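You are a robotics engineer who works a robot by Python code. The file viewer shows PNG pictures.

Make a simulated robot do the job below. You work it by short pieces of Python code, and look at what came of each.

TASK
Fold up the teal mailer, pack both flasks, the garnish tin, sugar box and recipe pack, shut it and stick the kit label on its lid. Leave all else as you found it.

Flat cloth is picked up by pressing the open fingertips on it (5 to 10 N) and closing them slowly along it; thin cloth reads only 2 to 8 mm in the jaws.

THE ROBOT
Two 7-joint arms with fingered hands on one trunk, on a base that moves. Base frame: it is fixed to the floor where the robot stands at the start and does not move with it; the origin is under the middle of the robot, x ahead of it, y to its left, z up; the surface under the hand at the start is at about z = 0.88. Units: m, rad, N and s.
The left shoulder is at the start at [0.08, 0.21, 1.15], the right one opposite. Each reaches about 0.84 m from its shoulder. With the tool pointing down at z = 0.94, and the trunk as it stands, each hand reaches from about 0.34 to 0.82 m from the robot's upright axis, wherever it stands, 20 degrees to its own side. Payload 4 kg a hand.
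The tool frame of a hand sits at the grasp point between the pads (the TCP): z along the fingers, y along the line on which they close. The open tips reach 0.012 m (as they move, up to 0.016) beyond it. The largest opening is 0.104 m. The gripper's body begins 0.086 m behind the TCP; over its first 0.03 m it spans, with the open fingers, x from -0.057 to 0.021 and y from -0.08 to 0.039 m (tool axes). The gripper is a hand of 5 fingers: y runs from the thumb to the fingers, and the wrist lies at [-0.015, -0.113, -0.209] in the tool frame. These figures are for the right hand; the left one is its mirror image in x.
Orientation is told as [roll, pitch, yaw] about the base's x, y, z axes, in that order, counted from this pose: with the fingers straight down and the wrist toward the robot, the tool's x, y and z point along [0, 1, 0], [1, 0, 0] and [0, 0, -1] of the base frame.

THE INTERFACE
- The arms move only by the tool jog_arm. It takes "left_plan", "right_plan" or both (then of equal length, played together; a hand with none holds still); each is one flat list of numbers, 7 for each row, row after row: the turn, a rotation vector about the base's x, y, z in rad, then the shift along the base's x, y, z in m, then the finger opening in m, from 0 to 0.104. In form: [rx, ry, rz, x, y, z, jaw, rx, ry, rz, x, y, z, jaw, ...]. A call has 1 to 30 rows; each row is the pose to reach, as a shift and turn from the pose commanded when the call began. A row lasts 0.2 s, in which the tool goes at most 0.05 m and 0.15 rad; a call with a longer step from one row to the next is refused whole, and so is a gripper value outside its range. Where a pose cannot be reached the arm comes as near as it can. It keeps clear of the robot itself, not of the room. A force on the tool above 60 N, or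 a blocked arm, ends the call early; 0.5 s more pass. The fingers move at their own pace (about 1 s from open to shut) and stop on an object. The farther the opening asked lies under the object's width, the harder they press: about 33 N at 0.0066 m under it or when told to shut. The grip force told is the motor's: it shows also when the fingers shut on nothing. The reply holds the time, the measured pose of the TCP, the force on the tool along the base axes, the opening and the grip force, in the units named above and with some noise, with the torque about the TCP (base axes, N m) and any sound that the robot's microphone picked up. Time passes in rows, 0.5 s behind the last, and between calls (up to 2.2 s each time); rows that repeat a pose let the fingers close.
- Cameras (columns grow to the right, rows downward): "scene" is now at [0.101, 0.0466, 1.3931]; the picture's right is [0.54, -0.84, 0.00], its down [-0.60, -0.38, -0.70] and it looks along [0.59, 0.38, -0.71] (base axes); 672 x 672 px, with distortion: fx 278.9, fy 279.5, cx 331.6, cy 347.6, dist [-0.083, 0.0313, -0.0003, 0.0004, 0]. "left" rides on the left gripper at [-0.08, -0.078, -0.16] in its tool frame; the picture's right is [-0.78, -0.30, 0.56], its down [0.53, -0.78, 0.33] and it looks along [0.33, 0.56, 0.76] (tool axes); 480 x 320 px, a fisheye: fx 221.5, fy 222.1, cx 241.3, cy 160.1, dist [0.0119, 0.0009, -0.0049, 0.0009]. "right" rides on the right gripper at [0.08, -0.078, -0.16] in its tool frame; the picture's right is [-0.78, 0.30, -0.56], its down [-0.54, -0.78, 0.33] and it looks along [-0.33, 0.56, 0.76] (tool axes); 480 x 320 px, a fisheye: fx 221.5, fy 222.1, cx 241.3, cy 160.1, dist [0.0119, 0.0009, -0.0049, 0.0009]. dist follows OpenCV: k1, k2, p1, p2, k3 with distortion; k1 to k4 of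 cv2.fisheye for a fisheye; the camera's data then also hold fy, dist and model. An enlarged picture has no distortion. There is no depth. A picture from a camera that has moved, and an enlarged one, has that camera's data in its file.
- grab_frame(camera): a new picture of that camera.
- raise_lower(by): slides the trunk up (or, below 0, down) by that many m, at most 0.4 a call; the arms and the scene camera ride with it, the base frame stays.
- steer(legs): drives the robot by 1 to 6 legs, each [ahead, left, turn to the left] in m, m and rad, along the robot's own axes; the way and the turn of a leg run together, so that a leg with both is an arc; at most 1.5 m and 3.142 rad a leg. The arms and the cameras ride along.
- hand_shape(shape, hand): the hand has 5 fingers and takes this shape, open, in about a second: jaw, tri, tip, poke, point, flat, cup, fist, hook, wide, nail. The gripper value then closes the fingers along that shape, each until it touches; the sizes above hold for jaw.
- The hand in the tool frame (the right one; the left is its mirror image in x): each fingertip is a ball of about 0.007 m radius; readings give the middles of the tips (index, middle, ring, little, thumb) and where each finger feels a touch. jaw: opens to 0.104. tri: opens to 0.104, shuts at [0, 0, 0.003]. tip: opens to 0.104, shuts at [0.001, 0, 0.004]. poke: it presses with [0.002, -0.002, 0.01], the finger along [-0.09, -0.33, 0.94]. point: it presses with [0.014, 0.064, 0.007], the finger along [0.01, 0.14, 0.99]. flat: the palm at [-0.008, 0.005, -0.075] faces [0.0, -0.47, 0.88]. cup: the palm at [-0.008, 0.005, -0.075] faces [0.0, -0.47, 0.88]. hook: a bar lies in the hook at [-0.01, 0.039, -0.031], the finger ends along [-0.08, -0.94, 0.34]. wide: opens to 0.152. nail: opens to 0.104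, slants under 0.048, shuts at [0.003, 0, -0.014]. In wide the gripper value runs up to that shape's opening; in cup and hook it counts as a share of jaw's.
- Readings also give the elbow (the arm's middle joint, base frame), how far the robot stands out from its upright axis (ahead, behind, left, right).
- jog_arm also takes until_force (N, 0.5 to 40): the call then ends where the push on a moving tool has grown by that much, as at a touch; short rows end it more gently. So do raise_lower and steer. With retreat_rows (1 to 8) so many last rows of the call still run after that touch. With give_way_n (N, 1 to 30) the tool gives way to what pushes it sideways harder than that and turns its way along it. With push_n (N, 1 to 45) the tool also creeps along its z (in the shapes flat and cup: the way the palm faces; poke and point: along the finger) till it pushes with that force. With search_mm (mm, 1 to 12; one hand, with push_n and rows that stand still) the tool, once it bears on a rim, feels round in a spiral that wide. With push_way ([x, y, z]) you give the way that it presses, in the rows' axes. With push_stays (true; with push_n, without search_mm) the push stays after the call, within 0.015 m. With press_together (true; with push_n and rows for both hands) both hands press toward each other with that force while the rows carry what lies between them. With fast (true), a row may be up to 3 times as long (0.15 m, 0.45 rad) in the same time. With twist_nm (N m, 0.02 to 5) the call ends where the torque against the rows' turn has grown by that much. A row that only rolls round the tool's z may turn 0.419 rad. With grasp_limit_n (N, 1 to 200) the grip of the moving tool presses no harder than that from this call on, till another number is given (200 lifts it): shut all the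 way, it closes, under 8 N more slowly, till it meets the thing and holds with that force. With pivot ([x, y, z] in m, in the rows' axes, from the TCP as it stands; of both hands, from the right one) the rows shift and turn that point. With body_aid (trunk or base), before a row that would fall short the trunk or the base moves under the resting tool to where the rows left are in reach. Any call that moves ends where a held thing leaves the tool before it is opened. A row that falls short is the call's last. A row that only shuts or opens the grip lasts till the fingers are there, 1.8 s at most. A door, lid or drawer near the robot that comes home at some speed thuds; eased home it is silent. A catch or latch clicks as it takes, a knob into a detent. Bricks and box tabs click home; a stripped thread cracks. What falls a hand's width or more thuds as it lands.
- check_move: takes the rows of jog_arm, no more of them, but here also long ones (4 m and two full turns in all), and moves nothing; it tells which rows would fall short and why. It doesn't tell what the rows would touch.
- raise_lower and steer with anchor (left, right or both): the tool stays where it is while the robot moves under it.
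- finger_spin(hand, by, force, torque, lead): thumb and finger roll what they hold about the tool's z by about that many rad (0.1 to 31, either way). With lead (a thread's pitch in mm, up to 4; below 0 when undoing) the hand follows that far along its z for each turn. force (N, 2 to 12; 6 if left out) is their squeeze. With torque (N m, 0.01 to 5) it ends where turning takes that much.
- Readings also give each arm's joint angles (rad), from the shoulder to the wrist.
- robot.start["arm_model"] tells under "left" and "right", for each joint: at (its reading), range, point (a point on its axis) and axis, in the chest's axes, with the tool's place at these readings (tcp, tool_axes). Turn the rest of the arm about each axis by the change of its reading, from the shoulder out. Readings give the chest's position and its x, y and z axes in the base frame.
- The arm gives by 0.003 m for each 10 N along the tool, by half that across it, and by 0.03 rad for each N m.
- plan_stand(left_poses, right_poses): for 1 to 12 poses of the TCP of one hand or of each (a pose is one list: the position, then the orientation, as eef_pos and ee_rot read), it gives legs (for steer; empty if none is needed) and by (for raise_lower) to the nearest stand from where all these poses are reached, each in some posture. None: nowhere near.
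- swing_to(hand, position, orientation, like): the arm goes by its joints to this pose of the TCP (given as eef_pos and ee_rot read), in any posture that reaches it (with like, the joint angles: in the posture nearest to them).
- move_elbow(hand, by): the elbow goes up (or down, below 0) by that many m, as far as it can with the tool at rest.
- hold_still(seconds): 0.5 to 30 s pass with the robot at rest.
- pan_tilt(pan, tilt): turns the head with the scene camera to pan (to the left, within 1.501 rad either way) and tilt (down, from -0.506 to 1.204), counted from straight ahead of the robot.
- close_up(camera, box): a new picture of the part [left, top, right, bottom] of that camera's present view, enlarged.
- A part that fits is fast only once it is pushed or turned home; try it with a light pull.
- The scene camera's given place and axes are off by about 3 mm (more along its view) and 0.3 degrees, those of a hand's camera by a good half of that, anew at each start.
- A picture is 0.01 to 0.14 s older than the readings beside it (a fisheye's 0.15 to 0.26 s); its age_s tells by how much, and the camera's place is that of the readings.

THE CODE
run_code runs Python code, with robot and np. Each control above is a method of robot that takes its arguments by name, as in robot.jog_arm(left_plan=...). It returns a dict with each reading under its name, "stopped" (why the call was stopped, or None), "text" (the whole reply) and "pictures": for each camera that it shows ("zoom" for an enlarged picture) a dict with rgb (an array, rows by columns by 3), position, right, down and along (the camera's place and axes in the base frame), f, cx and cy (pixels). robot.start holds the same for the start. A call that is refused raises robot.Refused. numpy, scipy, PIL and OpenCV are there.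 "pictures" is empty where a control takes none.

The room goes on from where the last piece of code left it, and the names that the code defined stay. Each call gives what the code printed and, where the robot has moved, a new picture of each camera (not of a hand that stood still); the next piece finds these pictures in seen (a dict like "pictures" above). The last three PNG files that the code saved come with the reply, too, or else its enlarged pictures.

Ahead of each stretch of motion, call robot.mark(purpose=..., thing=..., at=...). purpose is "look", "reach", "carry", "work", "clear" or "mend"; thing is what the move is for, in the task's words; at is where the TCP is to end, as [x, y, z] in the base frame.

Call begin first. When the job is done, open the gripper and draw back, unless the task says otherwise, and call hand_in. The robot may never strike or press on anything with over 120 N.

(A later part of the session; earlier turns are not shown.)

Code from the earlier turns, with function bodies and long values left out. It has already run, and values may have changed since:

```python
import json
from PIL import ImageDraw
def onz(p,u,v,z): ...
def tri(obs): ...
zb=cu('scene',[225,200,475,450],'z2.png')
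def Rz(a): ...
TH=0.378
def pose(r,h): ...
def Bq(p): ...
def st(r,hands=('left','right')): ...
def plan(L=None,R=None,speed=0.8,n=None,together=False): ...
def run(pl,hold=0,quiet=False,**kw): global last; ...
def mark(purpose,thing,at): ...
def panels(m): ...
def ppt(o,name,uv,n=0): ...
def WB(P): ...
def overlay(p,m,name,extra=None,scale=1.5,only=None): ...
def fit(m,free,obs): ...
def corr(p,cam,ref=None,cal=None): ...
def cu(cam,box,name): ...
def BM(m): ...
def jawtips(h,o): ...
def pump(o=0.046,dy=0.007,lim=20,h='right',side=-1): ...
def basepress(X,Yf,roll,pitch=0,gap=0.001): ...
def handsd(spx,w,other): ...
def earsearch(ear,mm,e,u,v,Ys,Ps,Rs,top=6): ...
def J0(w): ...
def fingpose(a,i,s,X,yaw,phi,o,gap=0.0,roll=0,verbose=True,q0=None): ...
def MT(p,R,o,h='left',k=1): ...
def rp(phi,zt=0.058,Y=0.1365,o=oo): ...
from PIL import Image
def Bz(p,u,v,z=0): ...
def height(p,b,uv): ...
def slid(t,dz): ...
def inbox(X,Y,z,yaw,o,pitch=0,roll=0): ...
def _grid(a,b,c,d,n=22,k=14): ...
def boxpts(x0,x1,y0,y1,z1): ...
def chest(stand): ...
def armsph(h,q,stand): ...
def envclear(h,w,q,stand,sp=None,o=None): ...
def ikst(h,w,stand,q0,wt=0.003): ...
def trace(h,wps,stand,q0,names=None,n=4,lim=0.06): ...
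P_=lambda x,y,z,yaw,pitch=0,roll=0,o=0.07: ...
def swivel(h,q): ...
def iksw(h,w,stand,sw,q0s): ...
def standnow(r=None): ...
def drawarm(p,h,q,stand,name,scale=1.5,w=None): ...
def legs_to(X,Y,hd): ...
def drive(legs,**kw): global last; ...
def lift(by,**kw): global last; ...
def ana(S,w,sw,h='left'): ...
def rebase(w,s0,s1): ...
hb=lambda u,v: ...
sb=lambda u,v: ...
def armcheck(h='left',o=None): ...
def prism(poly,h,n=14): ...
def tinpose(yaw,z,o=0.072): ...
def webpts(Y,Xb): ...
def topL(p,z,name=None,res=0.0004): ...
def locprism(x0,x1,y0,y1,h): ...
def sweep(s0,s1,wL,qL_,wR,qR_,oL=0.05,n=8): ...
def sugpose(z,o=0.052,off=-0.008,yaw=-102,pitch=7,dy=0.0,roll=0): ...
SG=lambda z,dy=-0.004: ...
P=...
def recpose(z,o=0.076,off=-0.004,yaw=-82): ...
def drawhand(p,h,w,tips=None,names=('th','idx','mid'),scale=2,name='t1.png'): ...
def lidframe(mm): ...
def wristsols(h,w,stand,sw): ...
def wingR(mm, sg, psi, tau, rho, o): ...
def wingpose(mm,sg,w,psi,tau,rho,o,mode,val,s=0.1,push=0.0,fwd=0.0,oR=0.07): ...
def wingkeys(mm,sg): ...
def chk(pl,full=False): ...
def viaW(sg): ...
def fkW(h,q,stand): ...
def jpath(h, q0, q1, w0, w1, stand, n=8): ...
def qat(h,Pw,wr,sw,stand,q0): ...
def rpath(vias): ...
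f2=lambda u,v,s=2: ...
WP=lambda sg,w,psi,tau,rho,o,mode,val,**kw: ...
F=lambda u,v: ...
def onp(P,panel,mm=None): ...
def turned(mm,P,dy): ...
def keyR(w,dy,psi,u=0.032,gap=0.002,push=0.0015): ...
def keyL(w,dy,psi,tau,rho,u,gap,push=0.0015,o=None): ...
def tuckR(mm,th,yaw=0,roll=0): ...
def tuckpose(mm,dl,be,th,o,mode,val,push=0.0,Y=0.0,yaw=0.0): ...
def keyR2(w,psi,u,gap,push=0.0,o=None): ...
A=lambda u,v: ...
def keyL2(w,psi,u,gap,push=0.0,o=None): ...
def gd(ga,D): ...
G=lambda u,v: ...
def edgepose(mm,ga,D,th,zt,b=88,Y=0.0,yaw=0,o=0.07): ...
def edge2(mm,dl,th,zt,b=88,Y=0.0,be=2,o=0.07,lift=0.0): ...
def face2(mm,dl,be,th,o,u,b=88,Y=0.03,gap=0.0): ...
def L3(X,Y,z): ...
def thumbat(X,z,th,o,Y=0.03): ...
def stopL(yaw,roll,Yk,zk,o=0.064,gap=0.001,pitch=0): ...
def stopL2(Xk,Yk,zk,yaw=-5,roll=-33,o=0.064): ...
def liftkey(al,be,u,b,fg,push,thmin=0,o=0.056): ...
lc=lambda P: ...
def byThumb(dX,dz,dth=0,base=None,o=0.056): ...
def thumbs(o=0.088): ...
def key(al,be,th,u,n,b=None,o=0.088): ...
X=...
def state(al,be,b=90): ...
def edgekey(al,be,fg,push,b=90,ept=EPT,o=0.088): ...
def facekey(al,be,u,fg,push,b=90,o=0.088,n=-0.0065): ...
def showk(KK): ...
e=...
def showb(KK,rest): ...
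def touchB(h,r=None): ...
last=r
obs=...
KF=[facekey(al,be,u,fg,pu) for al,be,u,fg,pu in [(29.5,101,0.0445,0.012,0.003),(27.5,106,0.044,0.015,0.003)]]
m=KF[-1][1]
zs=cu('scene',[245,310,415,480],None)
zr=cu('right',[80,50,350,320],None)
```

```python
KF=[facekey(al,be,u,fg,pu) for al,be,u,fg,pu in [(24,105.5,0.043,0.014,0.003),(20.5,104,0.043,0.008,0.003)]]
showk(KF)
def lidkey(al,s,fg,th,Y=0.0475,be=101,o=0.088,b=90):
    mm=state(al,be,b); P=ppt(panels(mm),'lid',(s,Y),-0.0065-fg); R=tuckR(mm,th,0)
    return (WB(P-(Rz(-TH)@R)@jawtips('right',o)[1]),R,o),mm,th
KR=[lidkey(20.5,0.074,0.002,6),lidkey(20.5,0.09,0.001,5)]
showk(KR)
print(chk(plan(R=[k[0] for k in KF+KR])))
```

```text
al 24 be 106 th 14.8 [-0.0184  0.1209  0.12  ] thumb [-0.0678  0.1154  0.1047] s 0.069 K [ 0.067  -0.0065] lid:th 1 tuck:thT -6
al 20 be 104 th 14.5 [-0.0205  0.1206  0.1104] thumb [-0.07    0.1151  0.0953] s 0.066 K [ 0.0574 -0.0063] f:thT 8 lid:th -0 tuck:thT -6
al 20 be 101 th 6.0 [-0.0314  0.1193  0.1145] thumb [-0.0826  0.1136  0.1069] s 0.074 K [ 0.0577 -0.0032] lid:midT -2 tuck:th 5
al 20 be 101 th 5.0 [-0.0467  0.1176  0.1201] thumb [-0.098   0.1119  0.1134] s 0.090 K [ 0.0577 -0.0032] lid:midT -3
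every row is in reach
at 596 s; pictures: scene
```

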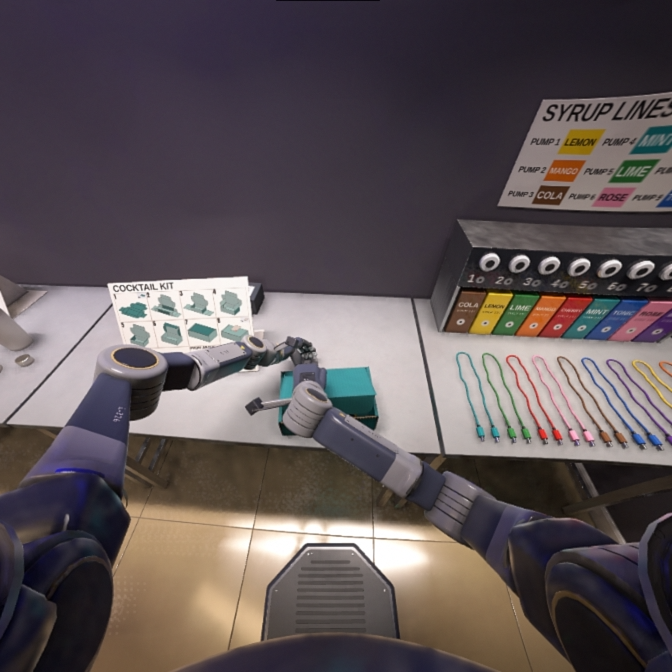

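```python
w1=byThumb(-0.009,0.0,-5,base=KF[-1][0],o=0.088)
KR=[(w1,state(20.5,101),9.5),lidkey(20.5,0.085,0.001,6)]
showk(KR)
mark('work','teal mailer: put the tuck flap behind the front wall',KF[-1][0][0])
r=run(plan(R=[k[0] for k in KF],n=6),hold=1); m=KF[-1][1]; thumbs()
Fb=np.array(r['right_contact_force'])@Rz(TH)
z2=cu('right',[100,170,240,310],'c.png')
if not r['stopped'] and Fb[2]<5:
    r=run(plan(R=[k[0] for k in KR],n=6),hold=2); m=KR[-1][1]; thumbs()
zs=cu('scene',[245,310,415,480],None); zr=cu('right',[80,50,350,320],None)
overlay(zs,m,'a.png',only=['f','b','lid','tuck']); overlay(zr,m,'b.png',scale=2,only=['f','b','lid','tuck'])
```

```text
al 20 be 101 th 9.5 [-0.0283  0.1198  0.1061] thumb [-0.079   0.1141  0.0953] s 0.069 K [ 0.0577 -0.0032] f:thT 7 lid:midT -5 tuck:thT 0
al 20 be 101 th 6.0 [-0.042   0.1181  0.1174] thumb [-0.0932  0.1125  0.1099] s 0.085 K [ 0.0577 -0.0032] lid:midT -3
right B [-0.0211  0.1194  0.1099] roll,-pitch,yaw [ -0.2 -14.3   6.4] F [-3.2 -0.   0.7] T [-0.02  0.09  0.02] open 0.0849 grip 0.2 q [-0.08  0.42 -0.95  1.49 -0.42 -1.22  1.04]
  > left_touch: [-, -, -, -, [-0.0013, -0.0542, -0.0172]]
  > right_touch: [-, -, -, -, [0.0008, -0.0468, 0.0045]]
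  > right joints allow a turn about the tool's z of: [1.571, -3.84]
thumb [ 0.0423  0.0586 -0.0042] [-0.0707  0.1151  0.0957] cmd [ 0.0427  0.0586 -0.0035] [-0.07    0.1151  0.0953] {'th': array([0.0435, 0.0582, 0.0015])} mid [ 0.066   0.0471 -0.0139] alpha 20.5
right B [-0.0427  0.1174  0.116 ] roll,-pitch,yaw [-0.3 -6.4  6.1] F [-0.5 -0.  -0.2] T [ 0.01 -0.01 -0.01] open 0.0875 grip 0.0 q [-0.1   0.45 -0.91  1.53 -0.26 -1.37  0.96]
  > left_mean force: [0.15, 0.26, 0.0]
  > right_mean force: [0.27, -0.07, 0.02]
  > right joints allow a turn about the tool's z of: [1.571, -3.665]
thumb [ 0.0349  0.0577 -0.0263] [-0.0931  0.1116  0.1072] cmd [ 0.0323  0.0585 -0.0267] [-0.0932  0.1125  0.1099] {} mid [ 0.0855  0.0473 -0.0056] alpha 20.5
at 599 s; pictures: scene, right, c.png, a.png, b.png
```

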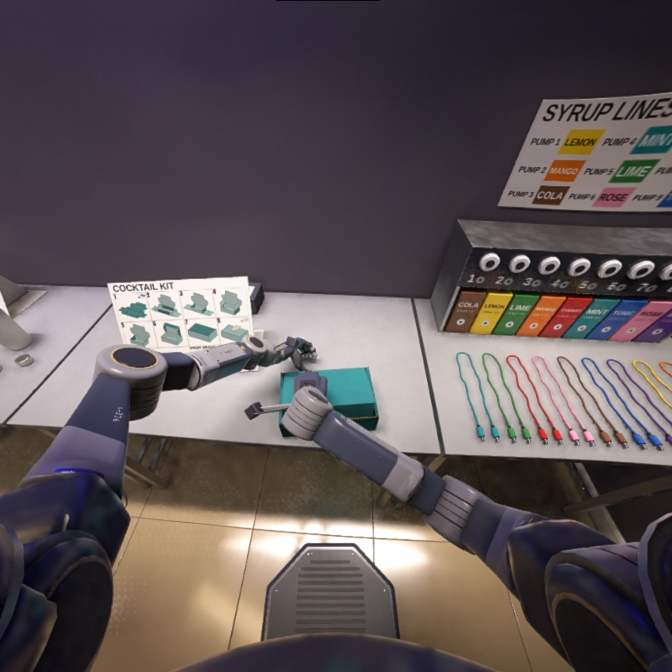

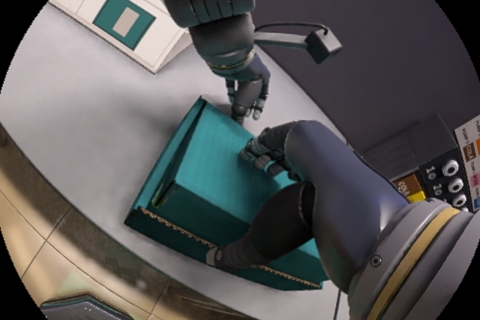

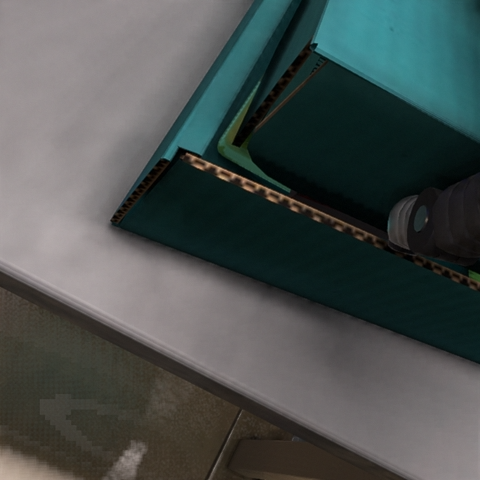

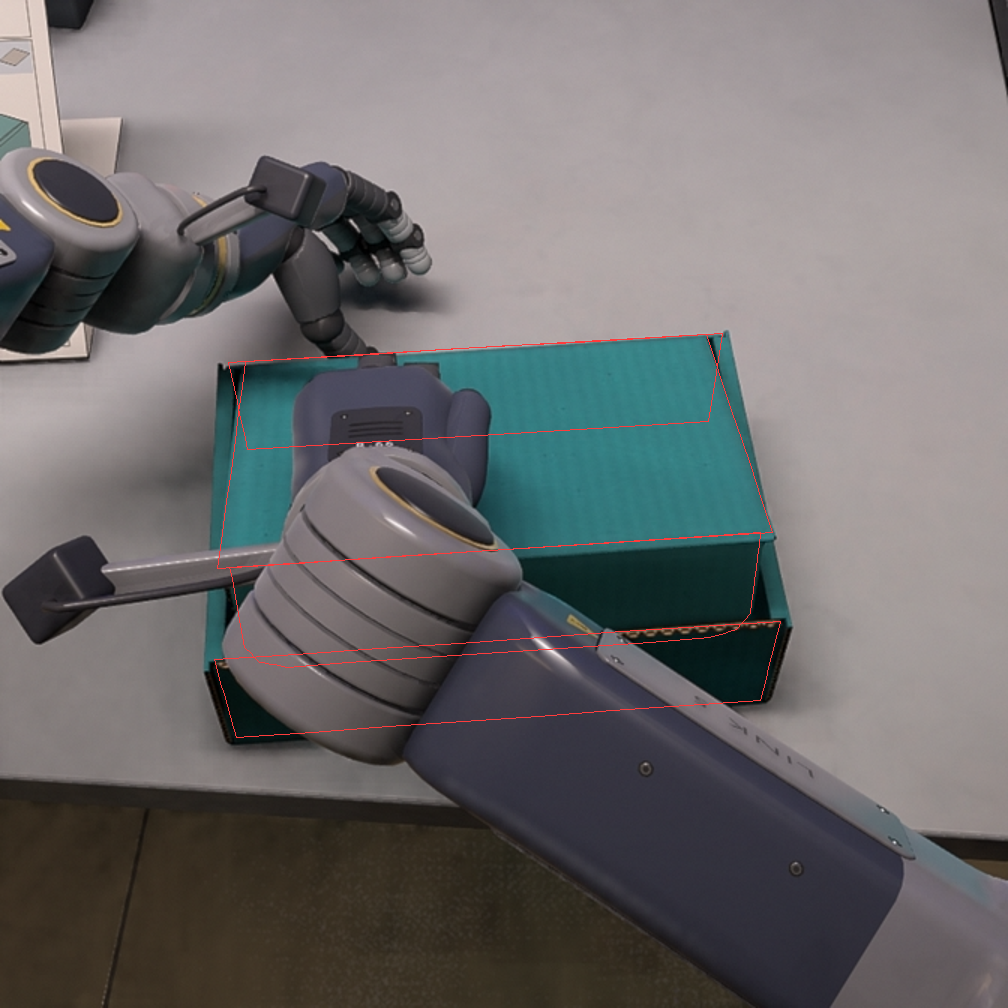

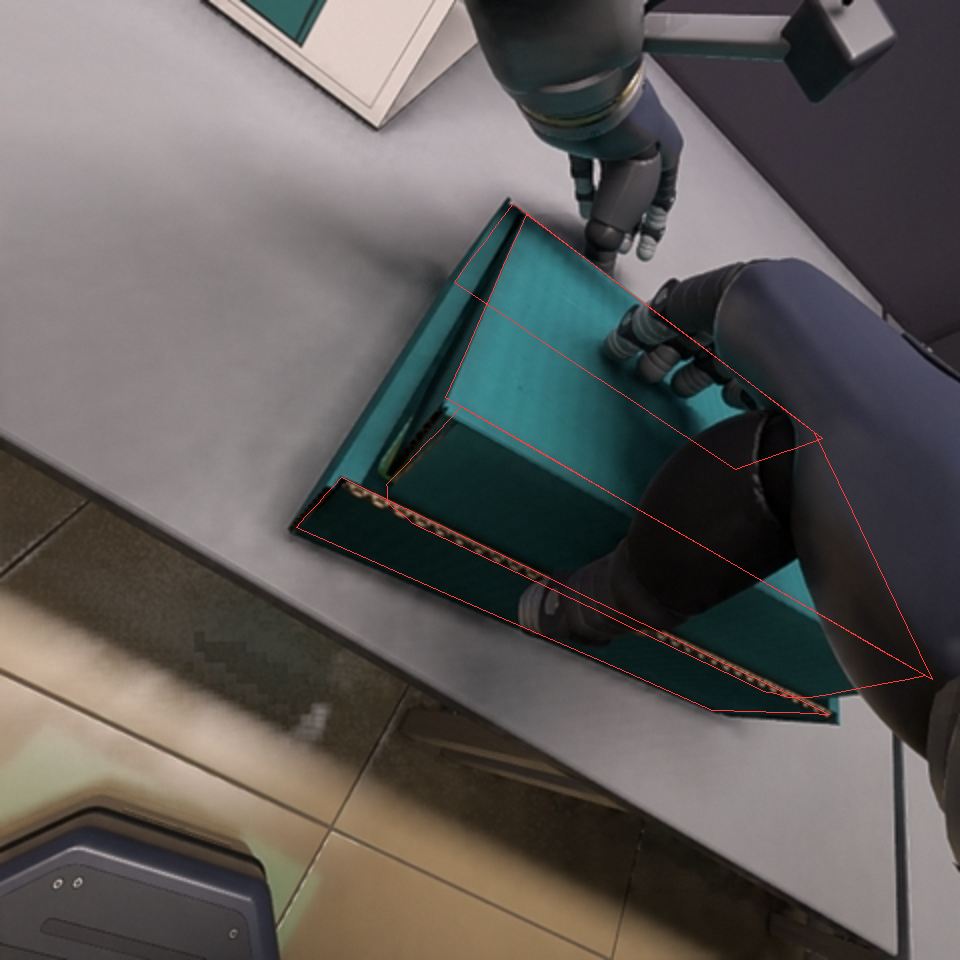

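```python
m=dict(m,x=0.0095,y=0.065,yaw=6.6)
K0=[lidkey(19.5,0.105,0.005,8,Y=0.033),lidkey(19.5,0.135,0.003,11,Y=0.004)]
K1=[lidkey(al,0.135,0.0,11,Y=0.004,be=90+al*0.5) for al in (15,10,5,0,-3)]
showk(K0+K1)
print(chk(plan(R=[k[0] for k in K0+K1])))
mark('work','teal mailer: press the lid shut',K1[-2][0][0])
r=run(plan(R=[k[0] for k in K0],n=6),quiet=True)
r=run(plan(R=[k[0] for k in K1],n=12),until_force=10)
m=state(0,90); thumbs()
zs=cu('scene',[245,310,415,480],None); zr=cu('right',[80,50,350,320],None)
overlay(zs,m,'a.png',only=['f','b','lid']); overlay(zr,m,'b.png',scale=2,only=['f','b','lid'])
```

```text
al 20 be 101 th 8.0 [-0.0603  0.1012  0.1248] thumb [-0.1112  0.0953  0.1154] s 0.105 K [ 0.0549 -0.0037] lid:midT 1
al 20 be 101 th 11.0 [-0.0855  0.0691  0.1302] thumb [-0.1358  0.0633  0.1182] s 0.135 K [ 0.0549 -0.0037] lid:midT -1
al 15 be 98 th 11.0 [-0.0901  0.0686  0.1174] thumb [-0.1404  0.0628  0.1054] s 0.135 K [ 0.0426 -0.0026] lid:midT -4
al 10 be 95 th 11.0 [-0.0932  0.0682  0.106 ] thumb [-0.1435  0.0624  0.094 ] s 0.135 K [ 0.0288 -0.0026] lid:midT -3
al 5 be 92 th 11.0 [-0.0953  0.068   0.0944] thumb [-0.1456  0.0622  0.0824] s 0.135 K [ 0.0149 -0.0027] lid:midT -4
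al 0 be 90 th 11.0 [-0.0964  0.0679  0.0827] thumb [-0.1467  0.062   0.0707] s 0.135 K [ 0.001  -0.0027] lid:midT -4
al -3 be 88 th 11.0 [-0.0965  0.0678  0.0756] thumb [-0.1468  0.062   0.0636] s 0.135 K [-0.0073 -0.0027] lid:midT -3
every row is in reach
right B [-0.0943  0.068   0.0939] roll,-pitch,yaw [ -0.1 -12.    6.6] F [-0.  -0.3  4.6] T [ 0.   -0.26 -0.01] open 0.088 grip 0.1 q [ 0.12  0.01 -0.94  1.76 -0.6  -1.14  0.82]
  > right_touch: [-, [-0.01, 0.052, 0.0125], -, -, -]
  > right joints allow a turn about the tool's z of: [1.222, -4.363]
  > stopped in row 11 (right hand): the force on the tool changed by as much as was asked; the commanded pose now lies on the row's line, as far along as the tool got
STOPPED stopped in row 11 (right hand): the force on the tool changed by as much as was asked; the commanded pose now lies on the row's line, as far along as the tool got
thumb [ 0.0018  0.0145 -0.0754] [-0.1436  0.0619  0.0802] cmd [ 0.001   0.0149 -0.0762] [-0.1444  0.0622  0.081 ] {'mid': array([-0.0105,  0.0049,  0.0277])} mid [ 0.1333  0.0045 -0.0181] alpha 0.0
at 604 s; pictures: scene, right, a.png, b.png
```

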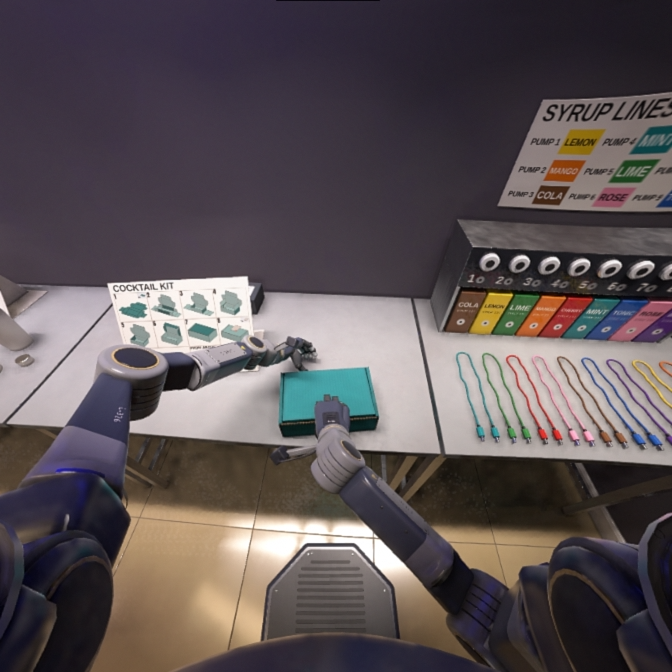

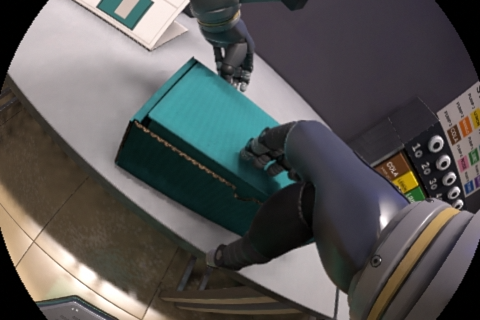

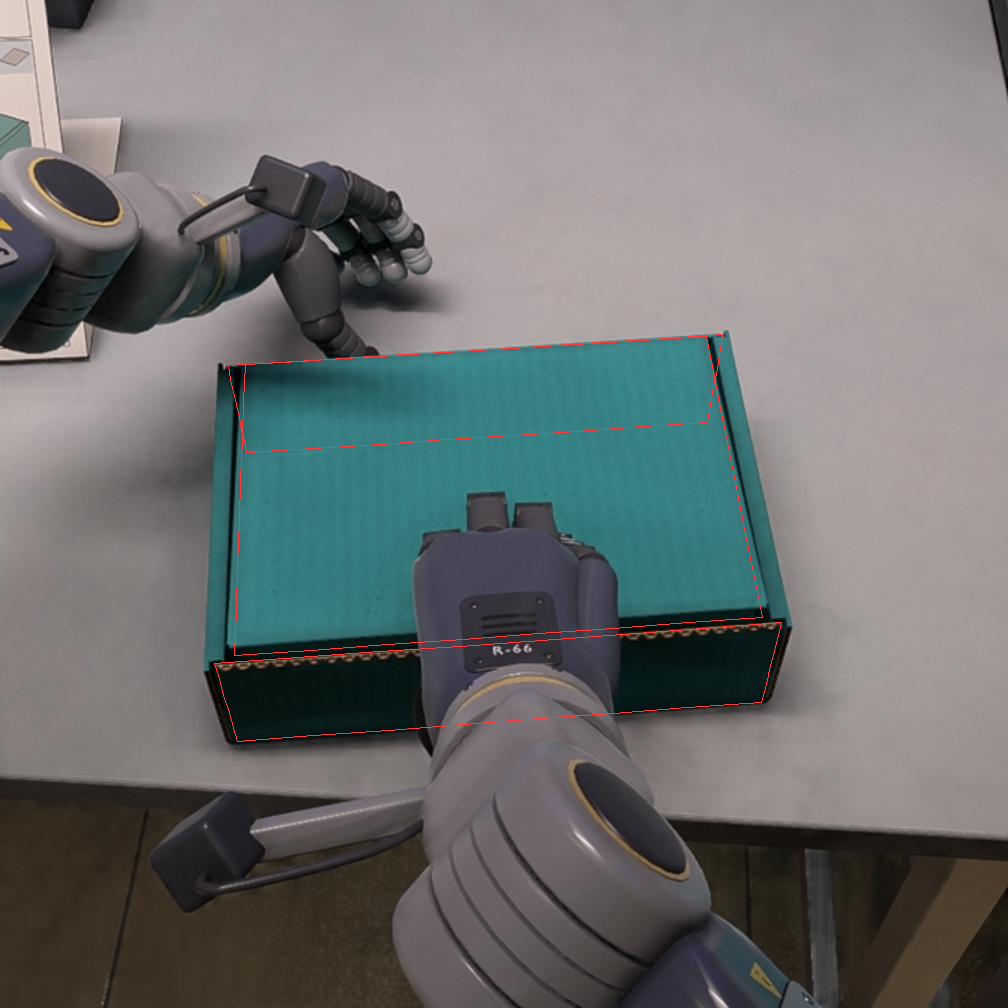

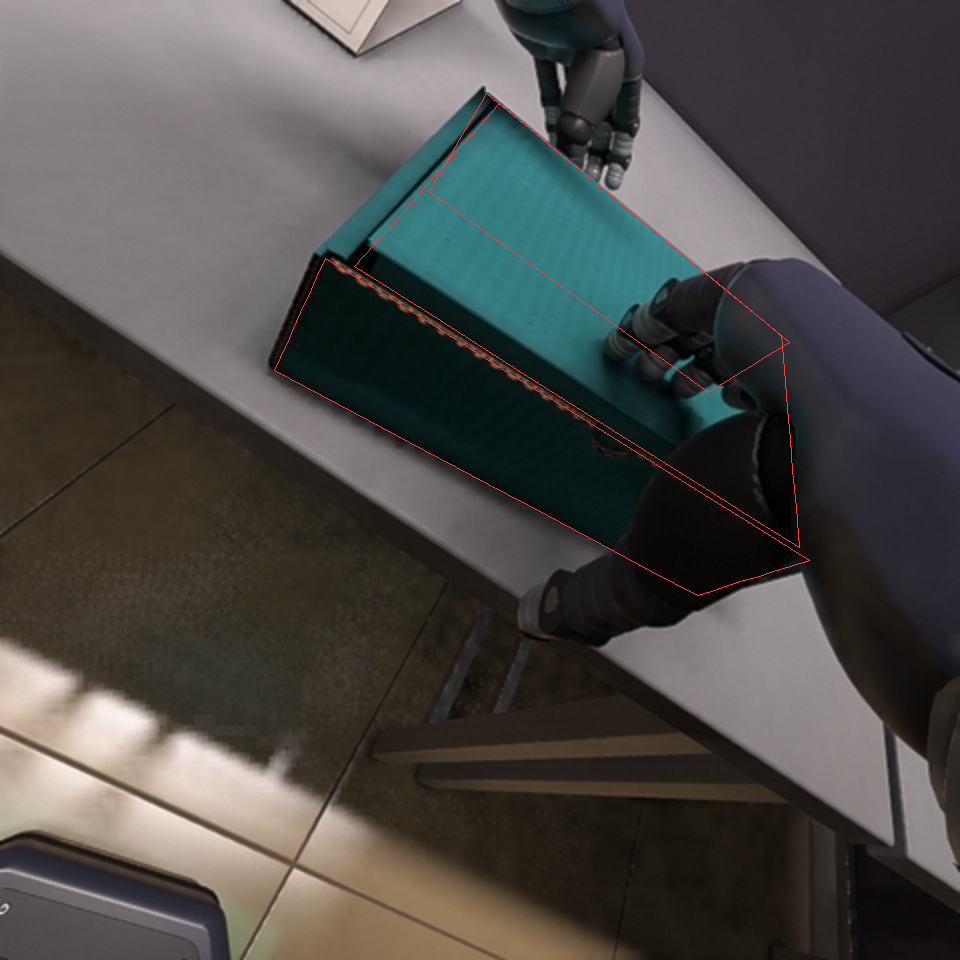

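```python
import os
I=Image.open('pics/837_zoom.png'); print(I.info.keys()); print({k:str(v)[:600] for k,v in I.info.items()})
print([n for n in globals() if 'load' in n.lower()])
```

```text
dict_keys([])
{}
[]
at 604 s; pictures: none, as the robot has not moved
```

```python
print(sorted(os.listdir('.'))[:80]); print([f for f in sorted(os.listdir('pics')) if f.startswith('83') or f.startswith('87')])
b=open('pics/837_zoom.png','rb').read(); print(b[-400:])
```

```text
['.link', '.mark', '.new', '.shown', 'a.png', 'b.png', 'c.png', 'now.json', 'o1.png', 'o2.png', 'o3.png', 'pics', 'printed.txt', 'r.png', 's0.png', 't1.png', 't2.png', 't3.png', 'z1.png', 'z2.png', 'z3.png', 'zl.png', 'zl2.png', 'zr.png']
['830_zoom.json', '830_zoom.png', '831_zoom.json', '831_zoom.png', '833_zoom.json', '833_zoom.png', '834_zoom.json', '834_zoom.png', '835_left.json', '835_left.png', '835_right.json', '835_right.png', '835_scene.json', '835_scene.png', '836_zoom.json', '836_zoom.png', '837_zoom.json', '837_zoom.png', '839_left.json', '839_left.png', '839_right.json', '839_right.png', '839_scene.json', '839_scene.png', '870_zoom.json', '870_zoom.png', '871_left.json', '871_left.png', '871_right.json', '871_right.png', '871_scene.json', '871_scene.png', '873_left.json', '873_left.png', '873_right.json', '873_right.png', '873_scene.json', '873_scene.png', '875_zoom.json', '875_zoom.png', '877_zoom.json', '877_zoom.png', '878_zoom.json', '878_zoom.png', '879_left.json', '879_left.png', '879_right.json', '879_right.png', '879_scene.json', '879_scene.png']
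b'\x08Y\n\xb6\xe4\xc4\xb8\xe6ai\xb5*\xae\x19i\xbax\xe9\xde\xdd{\xd9\xe4\x91\xaa>\xac\xfbz\xc1\xaa\x90\xfc\xe4\xac\xee\x12\xdf\x17\xa5\x11`&\x9d\xfd8W0JS{\xee6"\xc5\xbd`\xdf\x05\xc9\xab\x9b8\xd5\xe6\x9a\x85\x80\xb6\xb2D\x9e\xc5\xc1\xc4\xda\xec\xa7I\xf6\x06C7\xd1\xca\x8a\xe4\xf7L\r\xd9`\xd6\xc0\xf5&;\xe2\x08\xfc\xfa*\x07\xc9\xfbdK4\xe4\xc6\xb2.G\xba\xbcz\xf2\xf4\xf1\xe5\xbd\xe7I\x19\xde\xbe};;]\x88\xdbDe\xba\xc9%Y\xc4\xfc)c\\\xa2\tjV0\xfa\x98\x92\xea]8\x8f)\xf2 Yf\xde+\xac\x18\xa2\xe5\x1bkXa\x12YK\xf9*\x13U \xc0\xe4Jl\xe1\x8cV0\xc8\x0e\xd6\x07\xdd\x17i\xb1\xde\xfds\xf5T\xda\xf6/\xb7[\x04\xcc\x1bhZo\x95N\x85@\xbe\xc7\x0e\xaa\xa2E\x06\xed\x82[\xb0\xb6\xbb\xa9h\xa8+\xa9l\xb8P#\x14\x8dQ\xd4\x06\xe0\x87qj\xcc\xa2q\x0b\xd5\xea\x96y\xb9\xe1\x17\xd6\xab\xda\x05\t4\xfd\xe5\xbb \xd9<\xa9\xa0!\xdcj\xba\xd2]A\x0e)\xca\x17U\xf2\x0f4\t\xe5Z\x1d^W\xa0q\x03yI\x84A\xb8\x19\xbe\xe8\xcd\x8d\xe0\xc0\x94\x91Tm/\x0c\xf3\xc1\x1d\x93es\x8c\xbf\x1c7Qc\x91\xd4\xcd\x1c.\xa4*\x93?\xd9\xf1\xb9\x0c\xf0aTu\xed8\x01\xce$\xa3$\xea\xcb$J\x01\xd6C\x1cg\xa4\x1a\xe6K\x0c5\xb2\x19\x86\xb3\xe1\xf5\x86O\xbb\xe8\x1at\xdc\xc8\xdf\xfe_@\xfc\xbb\xa5\xf5%F\\\x00\x00\x00\x00IEND\xaeB`\x82'
at 604 s; pictures: none, as the robot has not moved
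```

```python
def ldp(name,cam):
    d=json.load(open('pics/%s.json'%name)); d['rgb']=np.array(Image.open('pics/%s.png'%name).convert('RGB')); return corr(d,cam)
print(open('pics/837_zoom.json').read())
def crop(p,box,sc,name,gam=0.55):
    a=(255*(p['rgb']/255.)**gam).astype(np.uint8); I=Image.fromarray(a).crop(box); I=I.resize((int(I.width*sc),int(I.height*sc)),Image.BICUBIC); I.save(name)
p837=ldp('837_zoom','right'); p870=ldp('870_zoom','right'); p875=ldp('875_zoom','right'); p836=ldp('836_zoom','scene')
crop(p837,(130,190,380,400),4,'a.png'); crop(p870,(90,20,410,280),3,'b.png'); crop(p836,(120,350,540,470),2.5,'c.png')
```

```text
{"position": [0.3808, 0.4285, 1.1059], "right": [0.3779, -0.6796, 0.6289], "down": [-0.2531, -0.7292, -0.6358], "along": [0.8906, 0.081, -0.4476], "f": 265.9, "cx": 304.3, "cy": 178.8, "age_s": 0.251}
at 604 s; pictures: a.png, b.png, c.png
```

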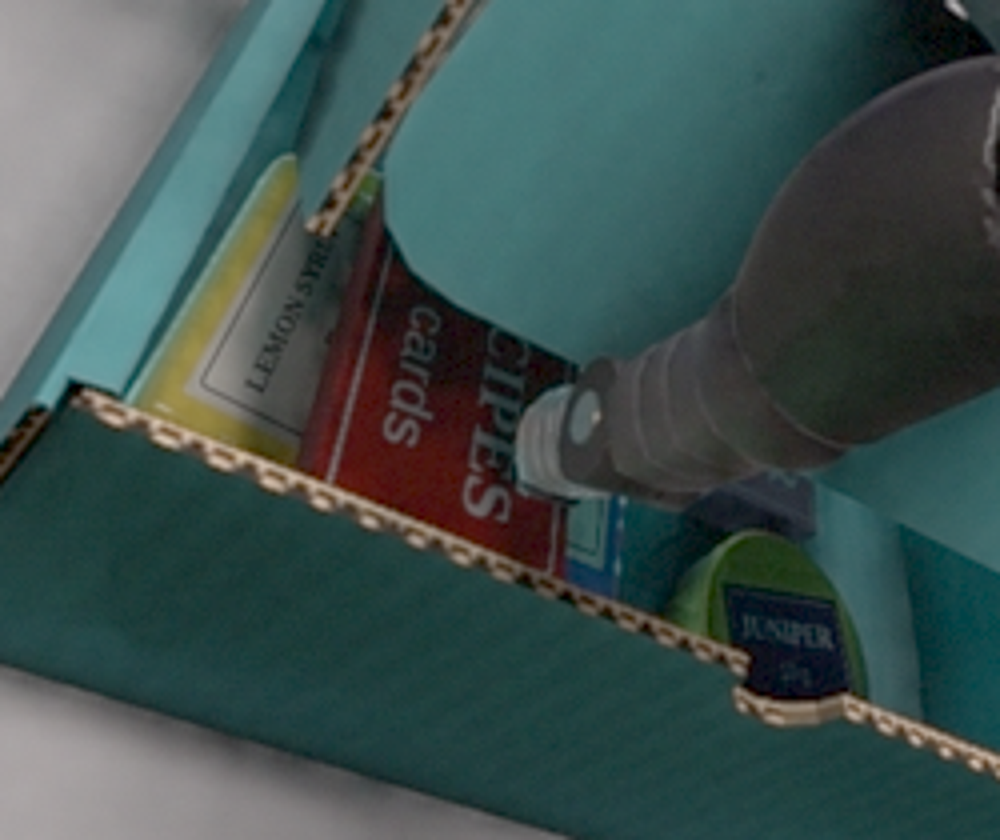

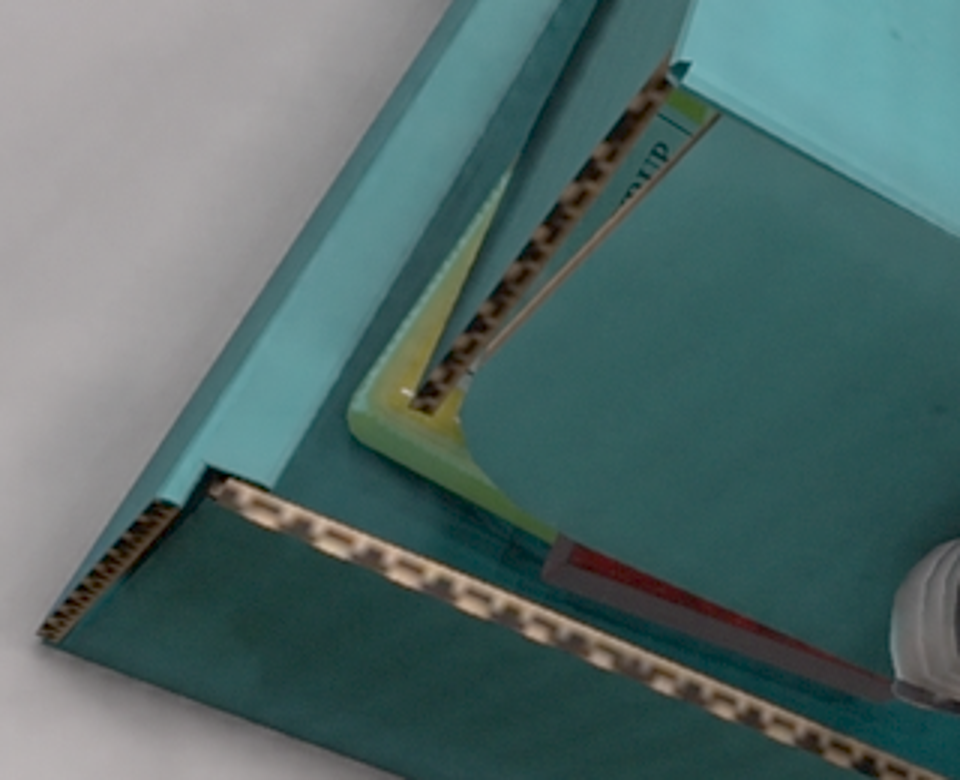

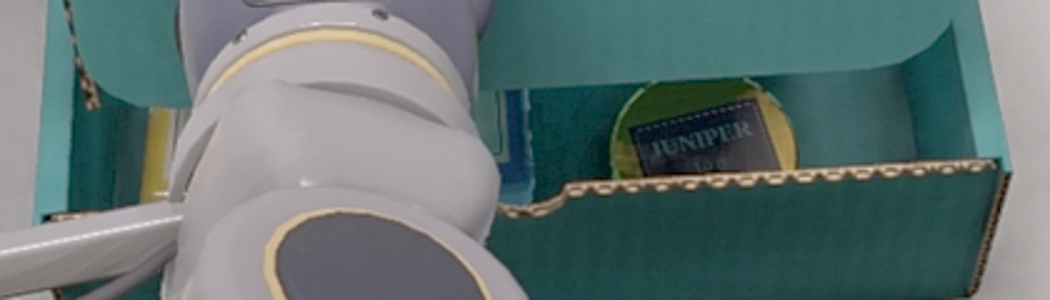

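```python
A=lambda u,v:(130+(u+.5)/4-.5,190+(v+.5)/4-.5); C=lambda u,v:(120+(u+.5)/2.5-.5,350+(v+.5)/2.5-.5); Bb=lambda u,v:(90+(u+.5)/3-.5,20+(v+.5)/3-.5)
m836=dict(m,x=0.0101,y=0.0664,yaw=5.91,lid=52.83,b=89.13,tuck=107.2)
def tol(P,mm): 
    q=(np.linalg.inv(BM(mm))@np.r_[P,1])[:3]; q[2]=P[2]; return q.round(4)
X,e=tri([(p837,*A(317,228)),(p836,*C(92,105))]); print('wing corner',tol(Bq(X),m836),e,'model',tol(ppt(panels(m836),'wL',5),m836), onp(Bq(X),'lid',m836))
for z in (0.015,0.02,0.025,0.03,0.035):
    print(z,'right',tol(Bz(p837,*A(135,398),z),m836),tol(Bz(p837,*A(275,160),z),m836),'scene',tol(Bz(p836,*C(142,195),z),m836),tol(Bz(p836,*C(149,110),z),m836))
m870=dict(m,x=0.0115,y=0.0652,yaw=6.33,lid=62.5,b=90,tuck=106)
for z in (0.015,0.02,0.025,0.03,0.035):
    print(z,'870 flask corner',tol(Bz(p870,*Bb(350,410),z),m870),tol(Bz(p870,*Bb(510,172),z),m870),'pack',tol(Bz(p870,*Bb(560,545),z+0.015),m870),tol(Bz(p870,*Bb(885,688),z+0.015),m870))
print('wall foot',tol(Bz(p870,*Bb(278,485),0.004),m870),tol(Bz(p870,*Bb(570,10),0.004),m870))
zc_=ppt(panels(m870),'wL',5)[2]; print('wing corner 870',tol(Bz(p870,*Bb(425,408),zc_),m870),'model',tol(ppt(panels(m870),'wL',5),m870))
for al in (4.5,0):
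    mm=state(al,92); print(al,[tol(ppt(panels(mm),w,i),mm) for w in ('wL','wR') for i in (4,5)],tol(ppt(panels(mm),'tuck',3),mm))
```

```text
Traceback (most recent call last):
  File "code328", line 5, in <module>
    X,e=tri([(p837,*A(317,228)),(p836,*C(92,105))]); print('wing corner',tol(Bq(X),m836),e,'model',tol(ppt(panels(m836),'wL',5),m836), onp(Bq(X),'lid',m836))
                                                                             ~~^^^
  File "code16", line 8, in Bq
    def Bq(p): return toB(p)-[0,0,ZT]
                      ~~~^^^
  File "code8", line 35, in toB
    def toB(p): return (np.array(p)-[C[0],C[1],0])@Rz(TH)
                                     ~^^^
TypeError: 'function' object is not subscriptable
at 604 s; pictures: none, as the robot has not moved
```

```python
import linecache
Cc=C; Aa=A; Bbb=Bb
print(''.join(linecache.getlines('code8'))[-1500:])
print(type(P), P if not isinstance(P,np.ndarray) else P.shape)
p,R=pose(last,'right'); print(p, p-Rz(TH)@np.array([-0.0943,0.068,0.0939]))
p,R=pose(last,'left'); print(p)
print(open('printed.txt').read()[:300])
```

```text
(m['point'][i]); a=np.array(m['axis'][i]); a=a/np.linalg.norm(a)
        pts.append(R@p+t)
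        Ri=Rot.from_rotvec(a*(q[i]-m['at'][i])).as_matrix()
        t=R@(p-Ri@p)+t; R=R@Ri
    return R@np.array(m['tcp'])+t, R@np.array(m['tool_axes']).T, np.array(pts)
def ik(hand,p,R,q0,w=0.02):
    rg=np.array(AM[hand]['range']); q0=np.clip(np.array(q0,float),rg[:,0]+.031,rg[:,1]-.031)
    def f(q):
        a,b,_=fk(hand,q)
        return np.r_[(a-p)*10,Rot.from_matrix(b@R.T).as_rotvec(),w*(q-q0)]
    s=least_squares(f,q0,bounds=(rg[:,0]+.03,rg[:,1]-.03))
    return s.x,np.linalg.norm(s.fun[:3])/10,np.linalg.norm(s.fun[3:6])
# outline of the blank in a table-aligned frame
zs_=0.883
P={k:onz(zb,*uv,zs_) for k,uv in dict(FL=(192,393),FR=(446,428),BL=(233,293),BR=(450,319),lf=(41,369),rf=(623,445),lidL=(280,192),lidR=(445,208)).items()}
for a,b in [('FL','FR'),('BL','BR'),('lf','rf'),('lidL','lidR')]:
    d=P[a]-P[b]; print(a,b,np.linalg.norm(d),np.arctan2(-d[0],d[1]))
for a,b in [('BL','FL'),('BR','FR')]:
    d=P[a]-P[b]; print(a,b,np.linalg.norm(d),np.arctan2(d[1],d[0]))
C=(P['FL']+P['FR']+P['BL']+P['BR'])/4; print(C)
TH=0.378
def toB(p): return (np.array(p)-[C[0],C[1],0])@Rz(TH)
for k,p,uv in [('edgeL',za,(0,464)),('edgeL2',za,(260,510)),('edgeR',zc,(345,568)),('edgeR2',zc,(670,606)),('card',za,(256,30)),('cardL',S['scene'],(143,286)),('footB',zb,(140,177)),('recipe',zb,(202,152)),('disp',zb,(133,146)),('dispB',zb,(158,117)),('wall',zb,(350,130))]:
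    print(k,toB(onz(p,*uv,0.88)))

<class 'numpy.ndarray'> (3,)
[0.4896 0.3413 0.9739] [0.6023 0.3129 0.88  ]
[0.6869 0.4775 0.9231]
at 604 s; pictures: none, as the robot has not moved
```

```python
C=np.array([0.6023,0.3129,0.883])
try: print(np.mean([onz(zb,*uv,0.883) for uv in [(192,393),(446,428),(233,293),(450,319)]],0))
except Exception as e: print(e)
st(last)
cA,cC,cB=Aa,Cc,Bbb
X,e=tri([(p837,*cA(317,228)),(p836,*cC(92,105))]); print('wing corner',tol(Bq(X),m836),e,'model',tol(ppt(panels(m836),'wL',5),m836), onp(Bq(X),'lid',m836))
for z in (0.015,0.02,0.025,0.03,0.035):
    print(z,'right',tol(Bz(p837,*cA(135,398),z),m836),tol(Bz(p837,*cA(275,160),z),m836),'scene',tol(Bz(p836,*cC(142,195),z),m836),tol(Bz(p836,*cC(149,110),z),m836))
m870=dict(m,x=0.0115,y=0.0652,yaw=6.33,lid=62.5,b=90,tuck=106)
for z in (0.015,0.02,0.025,0.03,0.035):
    print(z,'870 flask corner',tol(Bz(p870,*cB(350,410),z),m870),tol(Bz(p870,*cB(510,172),z),m870),'pack',tol(Bz(p870,*cB(560,545),z+0.015),m870),tol(Bz(p870,*cB(885,688),z+0.015),m870))
print('wall foot',tol(Bz(p870,*cB(278,485),0.004),m870),tol(Bz(p870,*cB(570,10),0.004),m870))
zc_=ppt(panels(m870),'wL',5)[2]; print('wing corner 870',tol(Bz(p870,*cB(425,408),zc_),m870),'model',tol(ppt(panels(m870),'wL',5),m870))
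for al in (4.5,0):
    mm=state(al,92); print(al,[tol(ppt(panels(mm),w,i),mm) for w in ('wL','wR') for i in (4,5)],tol(ppt(panels(mm),'tuck',3),mm))
```

```text
[0.6024 0.3129 0.883 ]
left B [0.1394 0.1218 0.0431] roll,-pitch,yaw [-33.    0.   -5.4] F [-0.4 -0.  -0.1] T [-0.01 -0.02  0.02] open 0.063 grip 0.1 q [ 0.29  1.18 -2.13  0.62 -0.21  0.31  2.58]
right B [-0.0943  0.068   0.0939] roll,-pitch,yaw [ -0.1 -12.    6.6] F [-0.  -0.3  4.6] T [ 0.   -0.26 -0.01] open 0.088 grip 0.1 q [ 0.12  0.01 -0.94  1.76 -0.6  -1.14  0.82]
  > right_touch: [-, [-0.01, 0.052, 0.0125], -, -, -]
  > right joints allow a turn about the tool's z of: [1.222, -4.363]
  > stopped in row 11 (right hand): the force on the tool changed by as much as was asked; the commanded pose now lies on the row's line, as far along as the tool got
STOPPED stopped in row 11 (right hand): the force on the tool changed by as much as was asked; the commanded pose now lies on the row's line, as far along as the tool got
wing corner [-0.0613  0.1117  0.1079] [0.001 0.001] model [-0.0602  0.1122  0.106 ] [0.1289 0.1117 0.068 ]
0.015 right [-0.0406  0.1096  0.015 ] [0.0255 0.1055 0.015 ] scene [-0.0389  0.1104  0.015 ] [-0.0114  0.1092  0.015 ]
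0.02 right [-0.0434  0.1103  0.02  ] [0.0212 0.1063 0.02  ] scene [-0.0414  0.1097  0.02  ] [-0.0142  0.1085  0.02  ]
0.025 right [-0.0462  0.111   0.025 ] [0.0168 0.1071 0.025 ] scene [-0.044   0.1091  0.025 ] [-0.0169  0.1079  0.025 ]
0.03 right [-0.049   0.1117  0.03  ] [0.0125 0.1079 0.03  ] scene [-0.0466  0.1084  0.03  ] [-0.0197  0.1073  0.03  ]
0.035 right [-0.0518  0.1124  0.035 ] [0.0081 0.1087 0.035 ] scene [-0.0492  0.1078  0.035 ] [-0.0225  0.1067  0.035 ]
0.015 870 flask corner [-0.044   0.1097  0.015 ] [-0.0004  0.1064  0.015 ] pack [-0.0543  0.0772  0.03  ] [-0.0546  0.0221  0.03  ]
0.02 870 flask corner [-0.0457  0.1102  0.02  ] [-0.003  0.107  0.02 ] pack [-0.0559  0.0784  0.035 ] [-0.0562  0.0245  0.035 ]
0.025 870 flask corner [-0.0474  0.1107  0.025 ] [-0.0055  0.1076  0.025 ] pack [-0.0575  0.0797  0.04  ] [-0.0578  0.0269  0.04  ]
0.03 870 flask corner [-0.0491  0.1113  0.03  ] [-0.0081  0.1082  0.03  ] pack [-0.0591  0.081   0.045 ] [-0.0594  0.0293  0.045 ]
0.035 870 flask corner [-0.0509  0.1118  0.035 ] [-0.0107  0.1089  0.035 ] pack [-0.0607  0.0822  0.05  ] [-0.061   0.0317  0.05  ]
wall foot [-0.0535  0.112   0.004 ] [0.039 0.11  0.004]
wing corner 870 [-0.0628  0.1098  0.0796] model [-0.0634  0.1122  0.0796]
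4.5 [array([0.0078, 0.1122, 0.0187]), array([-0.051 ,  0.1122,  0.0233]), array([ 0.008 , -0.0987,  0.021 ]), array([-0.0508, -0.0987,  0.0256])] [-0.0796  0.095   0.0235]
0 [array([0.013 , 0.1122, 0.0132]), array([-0.046 ,  0.1122,  0.0132]), array([ 0.013 , -0.0987,  0.0155]), array([-0.046 , -0.0987,  0.0155])] [-0.0745  0.095   0.011 ]
at 604 s; pictures: none, as the robot has not moved
```

```python
X,e=tri([(p837,*cA(786,632)),(p836,*cC(701,140))]); print('JUNIPER text',tol(Bq(X),m836),e)
X,e=tri([(p837,*cA(727,586)),(p836,*cC(630,127))]); print('tin label corner',tol(Bq(X),m836),e)
zt=0.028
for z in (0.022,0.028,0.034):
    print(z,[tol(Bz(p836,*cC(*uv),z),m836) for uv in [(610,150),(700,78),(798,150)]],'sugar',[tol(Bz(p837,*cA(*uv),z),m836) for uv in [(812,482),(812,532),(690,512)]])
print([f for f in sorted(os.listdir('pics'),key=lambda s:int(s.split('_')[0]) if s[0].isdigit() else 0) if f.endswith('png')][380:560:4])
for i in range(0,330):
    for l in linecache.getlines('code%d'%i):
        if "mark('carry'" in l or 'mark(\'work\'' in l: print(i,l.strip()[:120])
```

```text
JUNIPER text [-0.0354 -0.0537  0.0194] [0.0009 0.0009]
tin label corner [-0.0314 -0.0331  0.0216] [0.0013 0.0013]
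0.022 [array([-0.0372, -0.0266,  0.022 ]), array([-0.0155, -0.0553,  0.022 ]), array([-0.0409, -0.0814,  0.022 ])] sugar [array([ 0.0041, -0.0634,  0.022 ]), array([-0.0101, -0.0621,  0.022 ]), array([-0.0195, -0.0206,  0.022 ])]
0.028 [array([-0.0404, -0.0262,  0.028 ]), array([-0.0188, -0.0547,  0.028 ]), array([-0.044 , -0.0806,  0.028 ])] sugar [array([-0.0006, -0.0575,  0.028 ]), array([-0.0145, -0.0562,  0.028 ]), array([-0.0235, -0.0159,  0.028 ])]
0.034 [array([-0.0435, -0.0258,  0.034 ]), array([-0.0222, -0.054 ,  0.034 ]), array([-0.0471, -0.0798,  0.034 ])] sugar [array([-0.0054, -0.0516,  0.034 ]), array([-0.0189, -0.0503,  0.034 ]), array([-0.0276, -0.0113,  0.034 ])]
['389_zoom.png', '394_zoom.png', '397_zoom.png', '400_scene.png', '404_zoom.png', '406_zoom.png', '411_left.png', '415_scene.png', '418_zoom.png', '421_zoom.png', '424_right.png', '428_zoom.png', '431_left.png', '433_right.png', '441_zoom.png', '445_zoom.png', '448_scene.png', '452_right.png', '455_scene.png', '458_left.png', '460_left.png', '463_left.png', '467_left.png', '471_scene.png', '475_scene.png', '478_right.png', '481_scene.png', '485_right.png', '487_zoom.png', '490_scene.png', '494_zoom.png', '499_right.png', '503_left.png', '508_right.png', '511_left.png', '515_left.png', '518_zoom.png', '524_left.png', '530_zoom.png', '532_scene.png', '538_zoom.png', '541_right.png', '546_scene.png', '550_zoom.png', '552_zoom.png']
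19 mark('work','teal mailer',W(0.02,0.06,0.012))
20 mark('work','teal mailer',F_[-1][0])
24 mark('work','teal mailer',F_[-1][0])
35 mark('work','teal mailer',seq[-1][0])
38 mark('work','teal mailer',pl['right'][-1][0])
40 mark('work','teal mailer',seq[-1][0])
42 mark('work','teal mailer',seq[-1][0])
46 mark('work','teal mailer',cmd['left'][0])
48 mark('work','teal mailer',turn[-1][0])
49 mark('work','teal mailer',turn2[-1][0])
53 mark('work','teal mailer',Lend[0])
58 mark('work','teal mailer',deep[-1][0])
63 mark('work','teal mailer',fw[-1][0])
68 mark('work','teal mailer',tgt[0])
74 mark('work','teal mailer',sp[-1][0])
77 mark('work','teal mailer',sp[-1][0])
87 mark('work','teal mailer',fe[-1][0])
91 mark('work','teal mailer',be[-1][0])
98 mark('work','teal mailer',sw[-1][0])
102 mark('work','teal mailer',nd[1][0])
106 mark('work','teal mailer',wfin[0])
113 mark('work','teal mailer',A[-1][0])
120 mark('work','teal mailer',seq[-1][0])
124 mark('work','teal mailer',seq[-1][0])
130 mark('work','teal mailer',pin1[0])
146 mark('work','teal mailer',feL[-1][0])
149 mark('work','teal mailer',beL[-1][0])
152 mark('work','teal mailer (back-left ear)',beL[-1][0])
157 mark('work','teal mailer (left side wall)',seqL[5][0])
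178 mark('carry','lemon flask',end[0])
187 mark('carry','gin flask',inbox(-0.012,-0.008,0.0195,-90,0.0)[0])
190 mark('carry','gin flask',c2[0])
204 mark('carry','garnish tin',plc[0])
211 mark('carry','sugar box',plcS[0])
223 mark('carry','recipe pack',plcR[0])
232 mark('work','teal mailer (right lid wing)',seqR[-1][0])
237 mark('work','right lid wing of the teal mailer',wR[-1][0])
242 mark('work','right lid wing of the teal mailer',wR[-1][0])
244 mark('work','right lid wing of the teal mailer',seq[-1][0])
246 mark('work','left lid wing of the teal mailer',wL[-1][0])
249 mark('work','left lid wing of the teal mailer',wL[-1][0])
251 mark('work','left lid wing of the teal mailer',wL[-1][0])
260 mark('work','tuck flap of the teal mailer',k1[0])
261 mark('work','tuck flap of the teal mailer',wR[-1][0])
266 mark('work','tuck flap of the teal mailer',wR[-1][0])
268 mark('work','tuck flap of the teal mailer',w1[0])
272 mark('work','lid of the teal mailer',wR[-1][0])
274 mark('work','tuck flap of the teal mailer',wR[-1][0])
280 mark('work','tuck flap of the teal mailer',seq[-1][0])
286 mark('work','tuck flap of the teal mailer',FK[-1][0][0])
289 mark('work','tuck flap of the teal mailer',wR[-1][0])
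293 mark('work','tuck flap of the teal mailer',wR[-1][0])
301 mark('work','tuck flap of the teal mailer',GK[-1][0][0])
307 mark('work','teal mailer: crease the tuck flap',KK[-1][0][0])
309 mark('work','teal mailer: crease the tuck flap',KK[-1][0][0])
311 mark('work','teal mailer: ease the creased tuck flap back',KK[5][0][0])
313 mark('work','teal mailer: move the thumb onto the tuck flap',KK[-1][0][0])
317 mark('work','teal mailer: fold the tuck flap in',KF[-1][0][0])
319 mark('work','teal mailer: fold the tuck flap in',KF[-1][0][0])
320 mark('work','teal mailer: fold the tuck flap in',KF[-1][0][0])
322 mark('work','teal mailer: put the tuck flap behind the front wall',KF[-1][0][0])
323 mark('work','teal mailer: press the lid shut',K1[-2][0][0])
at 604 s; pictures: none, as the robot has not moved
```

```python
fs=[f for f in sorted(os.listdir('pics'),key=lambda s:int(s.split('_')[0]) if s[0].isdigit() else 0) if f.endswith('zoom.png')]
sel=[f for f in fs if 590<=int(f.split('_')[0])<=790]
print(len(sel))
def sheet(sel,name,w=250,cols=6):
    rows_=(len(sel)+cols-1)//cols; S_=Image.new('RGB',(w*cols,w*rows_)); d=ImageDraw.Draw(S_)
    for i,f in enumerate(sel):
        S_.paste(Image.open('pics/'+f).convert('RGB').resize((w,w)),((i%cols)*w,(i//cols)*w)); d.text(((i%cols)*w+3,(i//cols)*w+3),f,fill='yellow')
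    S_.save(name)
sheet(sel[:30],'a.png'); sheet(sel[30:60],'b.png'); sheet(sel[60:90] or sel[-3:],'c.png')
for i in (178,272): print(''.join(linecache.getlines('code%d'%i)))
```

```text
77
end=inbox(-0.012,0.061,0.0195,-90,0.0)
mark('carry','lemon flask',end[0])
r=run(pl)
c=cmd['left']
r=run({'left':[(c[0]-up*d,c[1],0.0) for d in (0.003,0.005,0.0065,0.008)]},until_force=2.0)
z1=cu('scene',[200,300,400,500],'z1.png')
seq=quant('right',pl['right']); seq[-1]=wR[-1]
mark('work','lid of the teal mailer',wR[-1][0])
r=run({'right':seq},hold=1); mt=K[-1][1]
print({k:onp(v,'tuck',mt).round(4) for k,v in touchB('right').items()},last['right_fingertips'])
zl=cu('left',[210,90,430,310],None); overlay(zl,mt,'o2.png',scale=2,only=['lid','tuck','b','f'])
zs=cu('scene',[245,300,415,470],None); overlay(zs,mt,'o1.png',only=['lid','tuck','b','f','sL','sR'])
at 604 s; pictures: a.png, b.png, c.png
```

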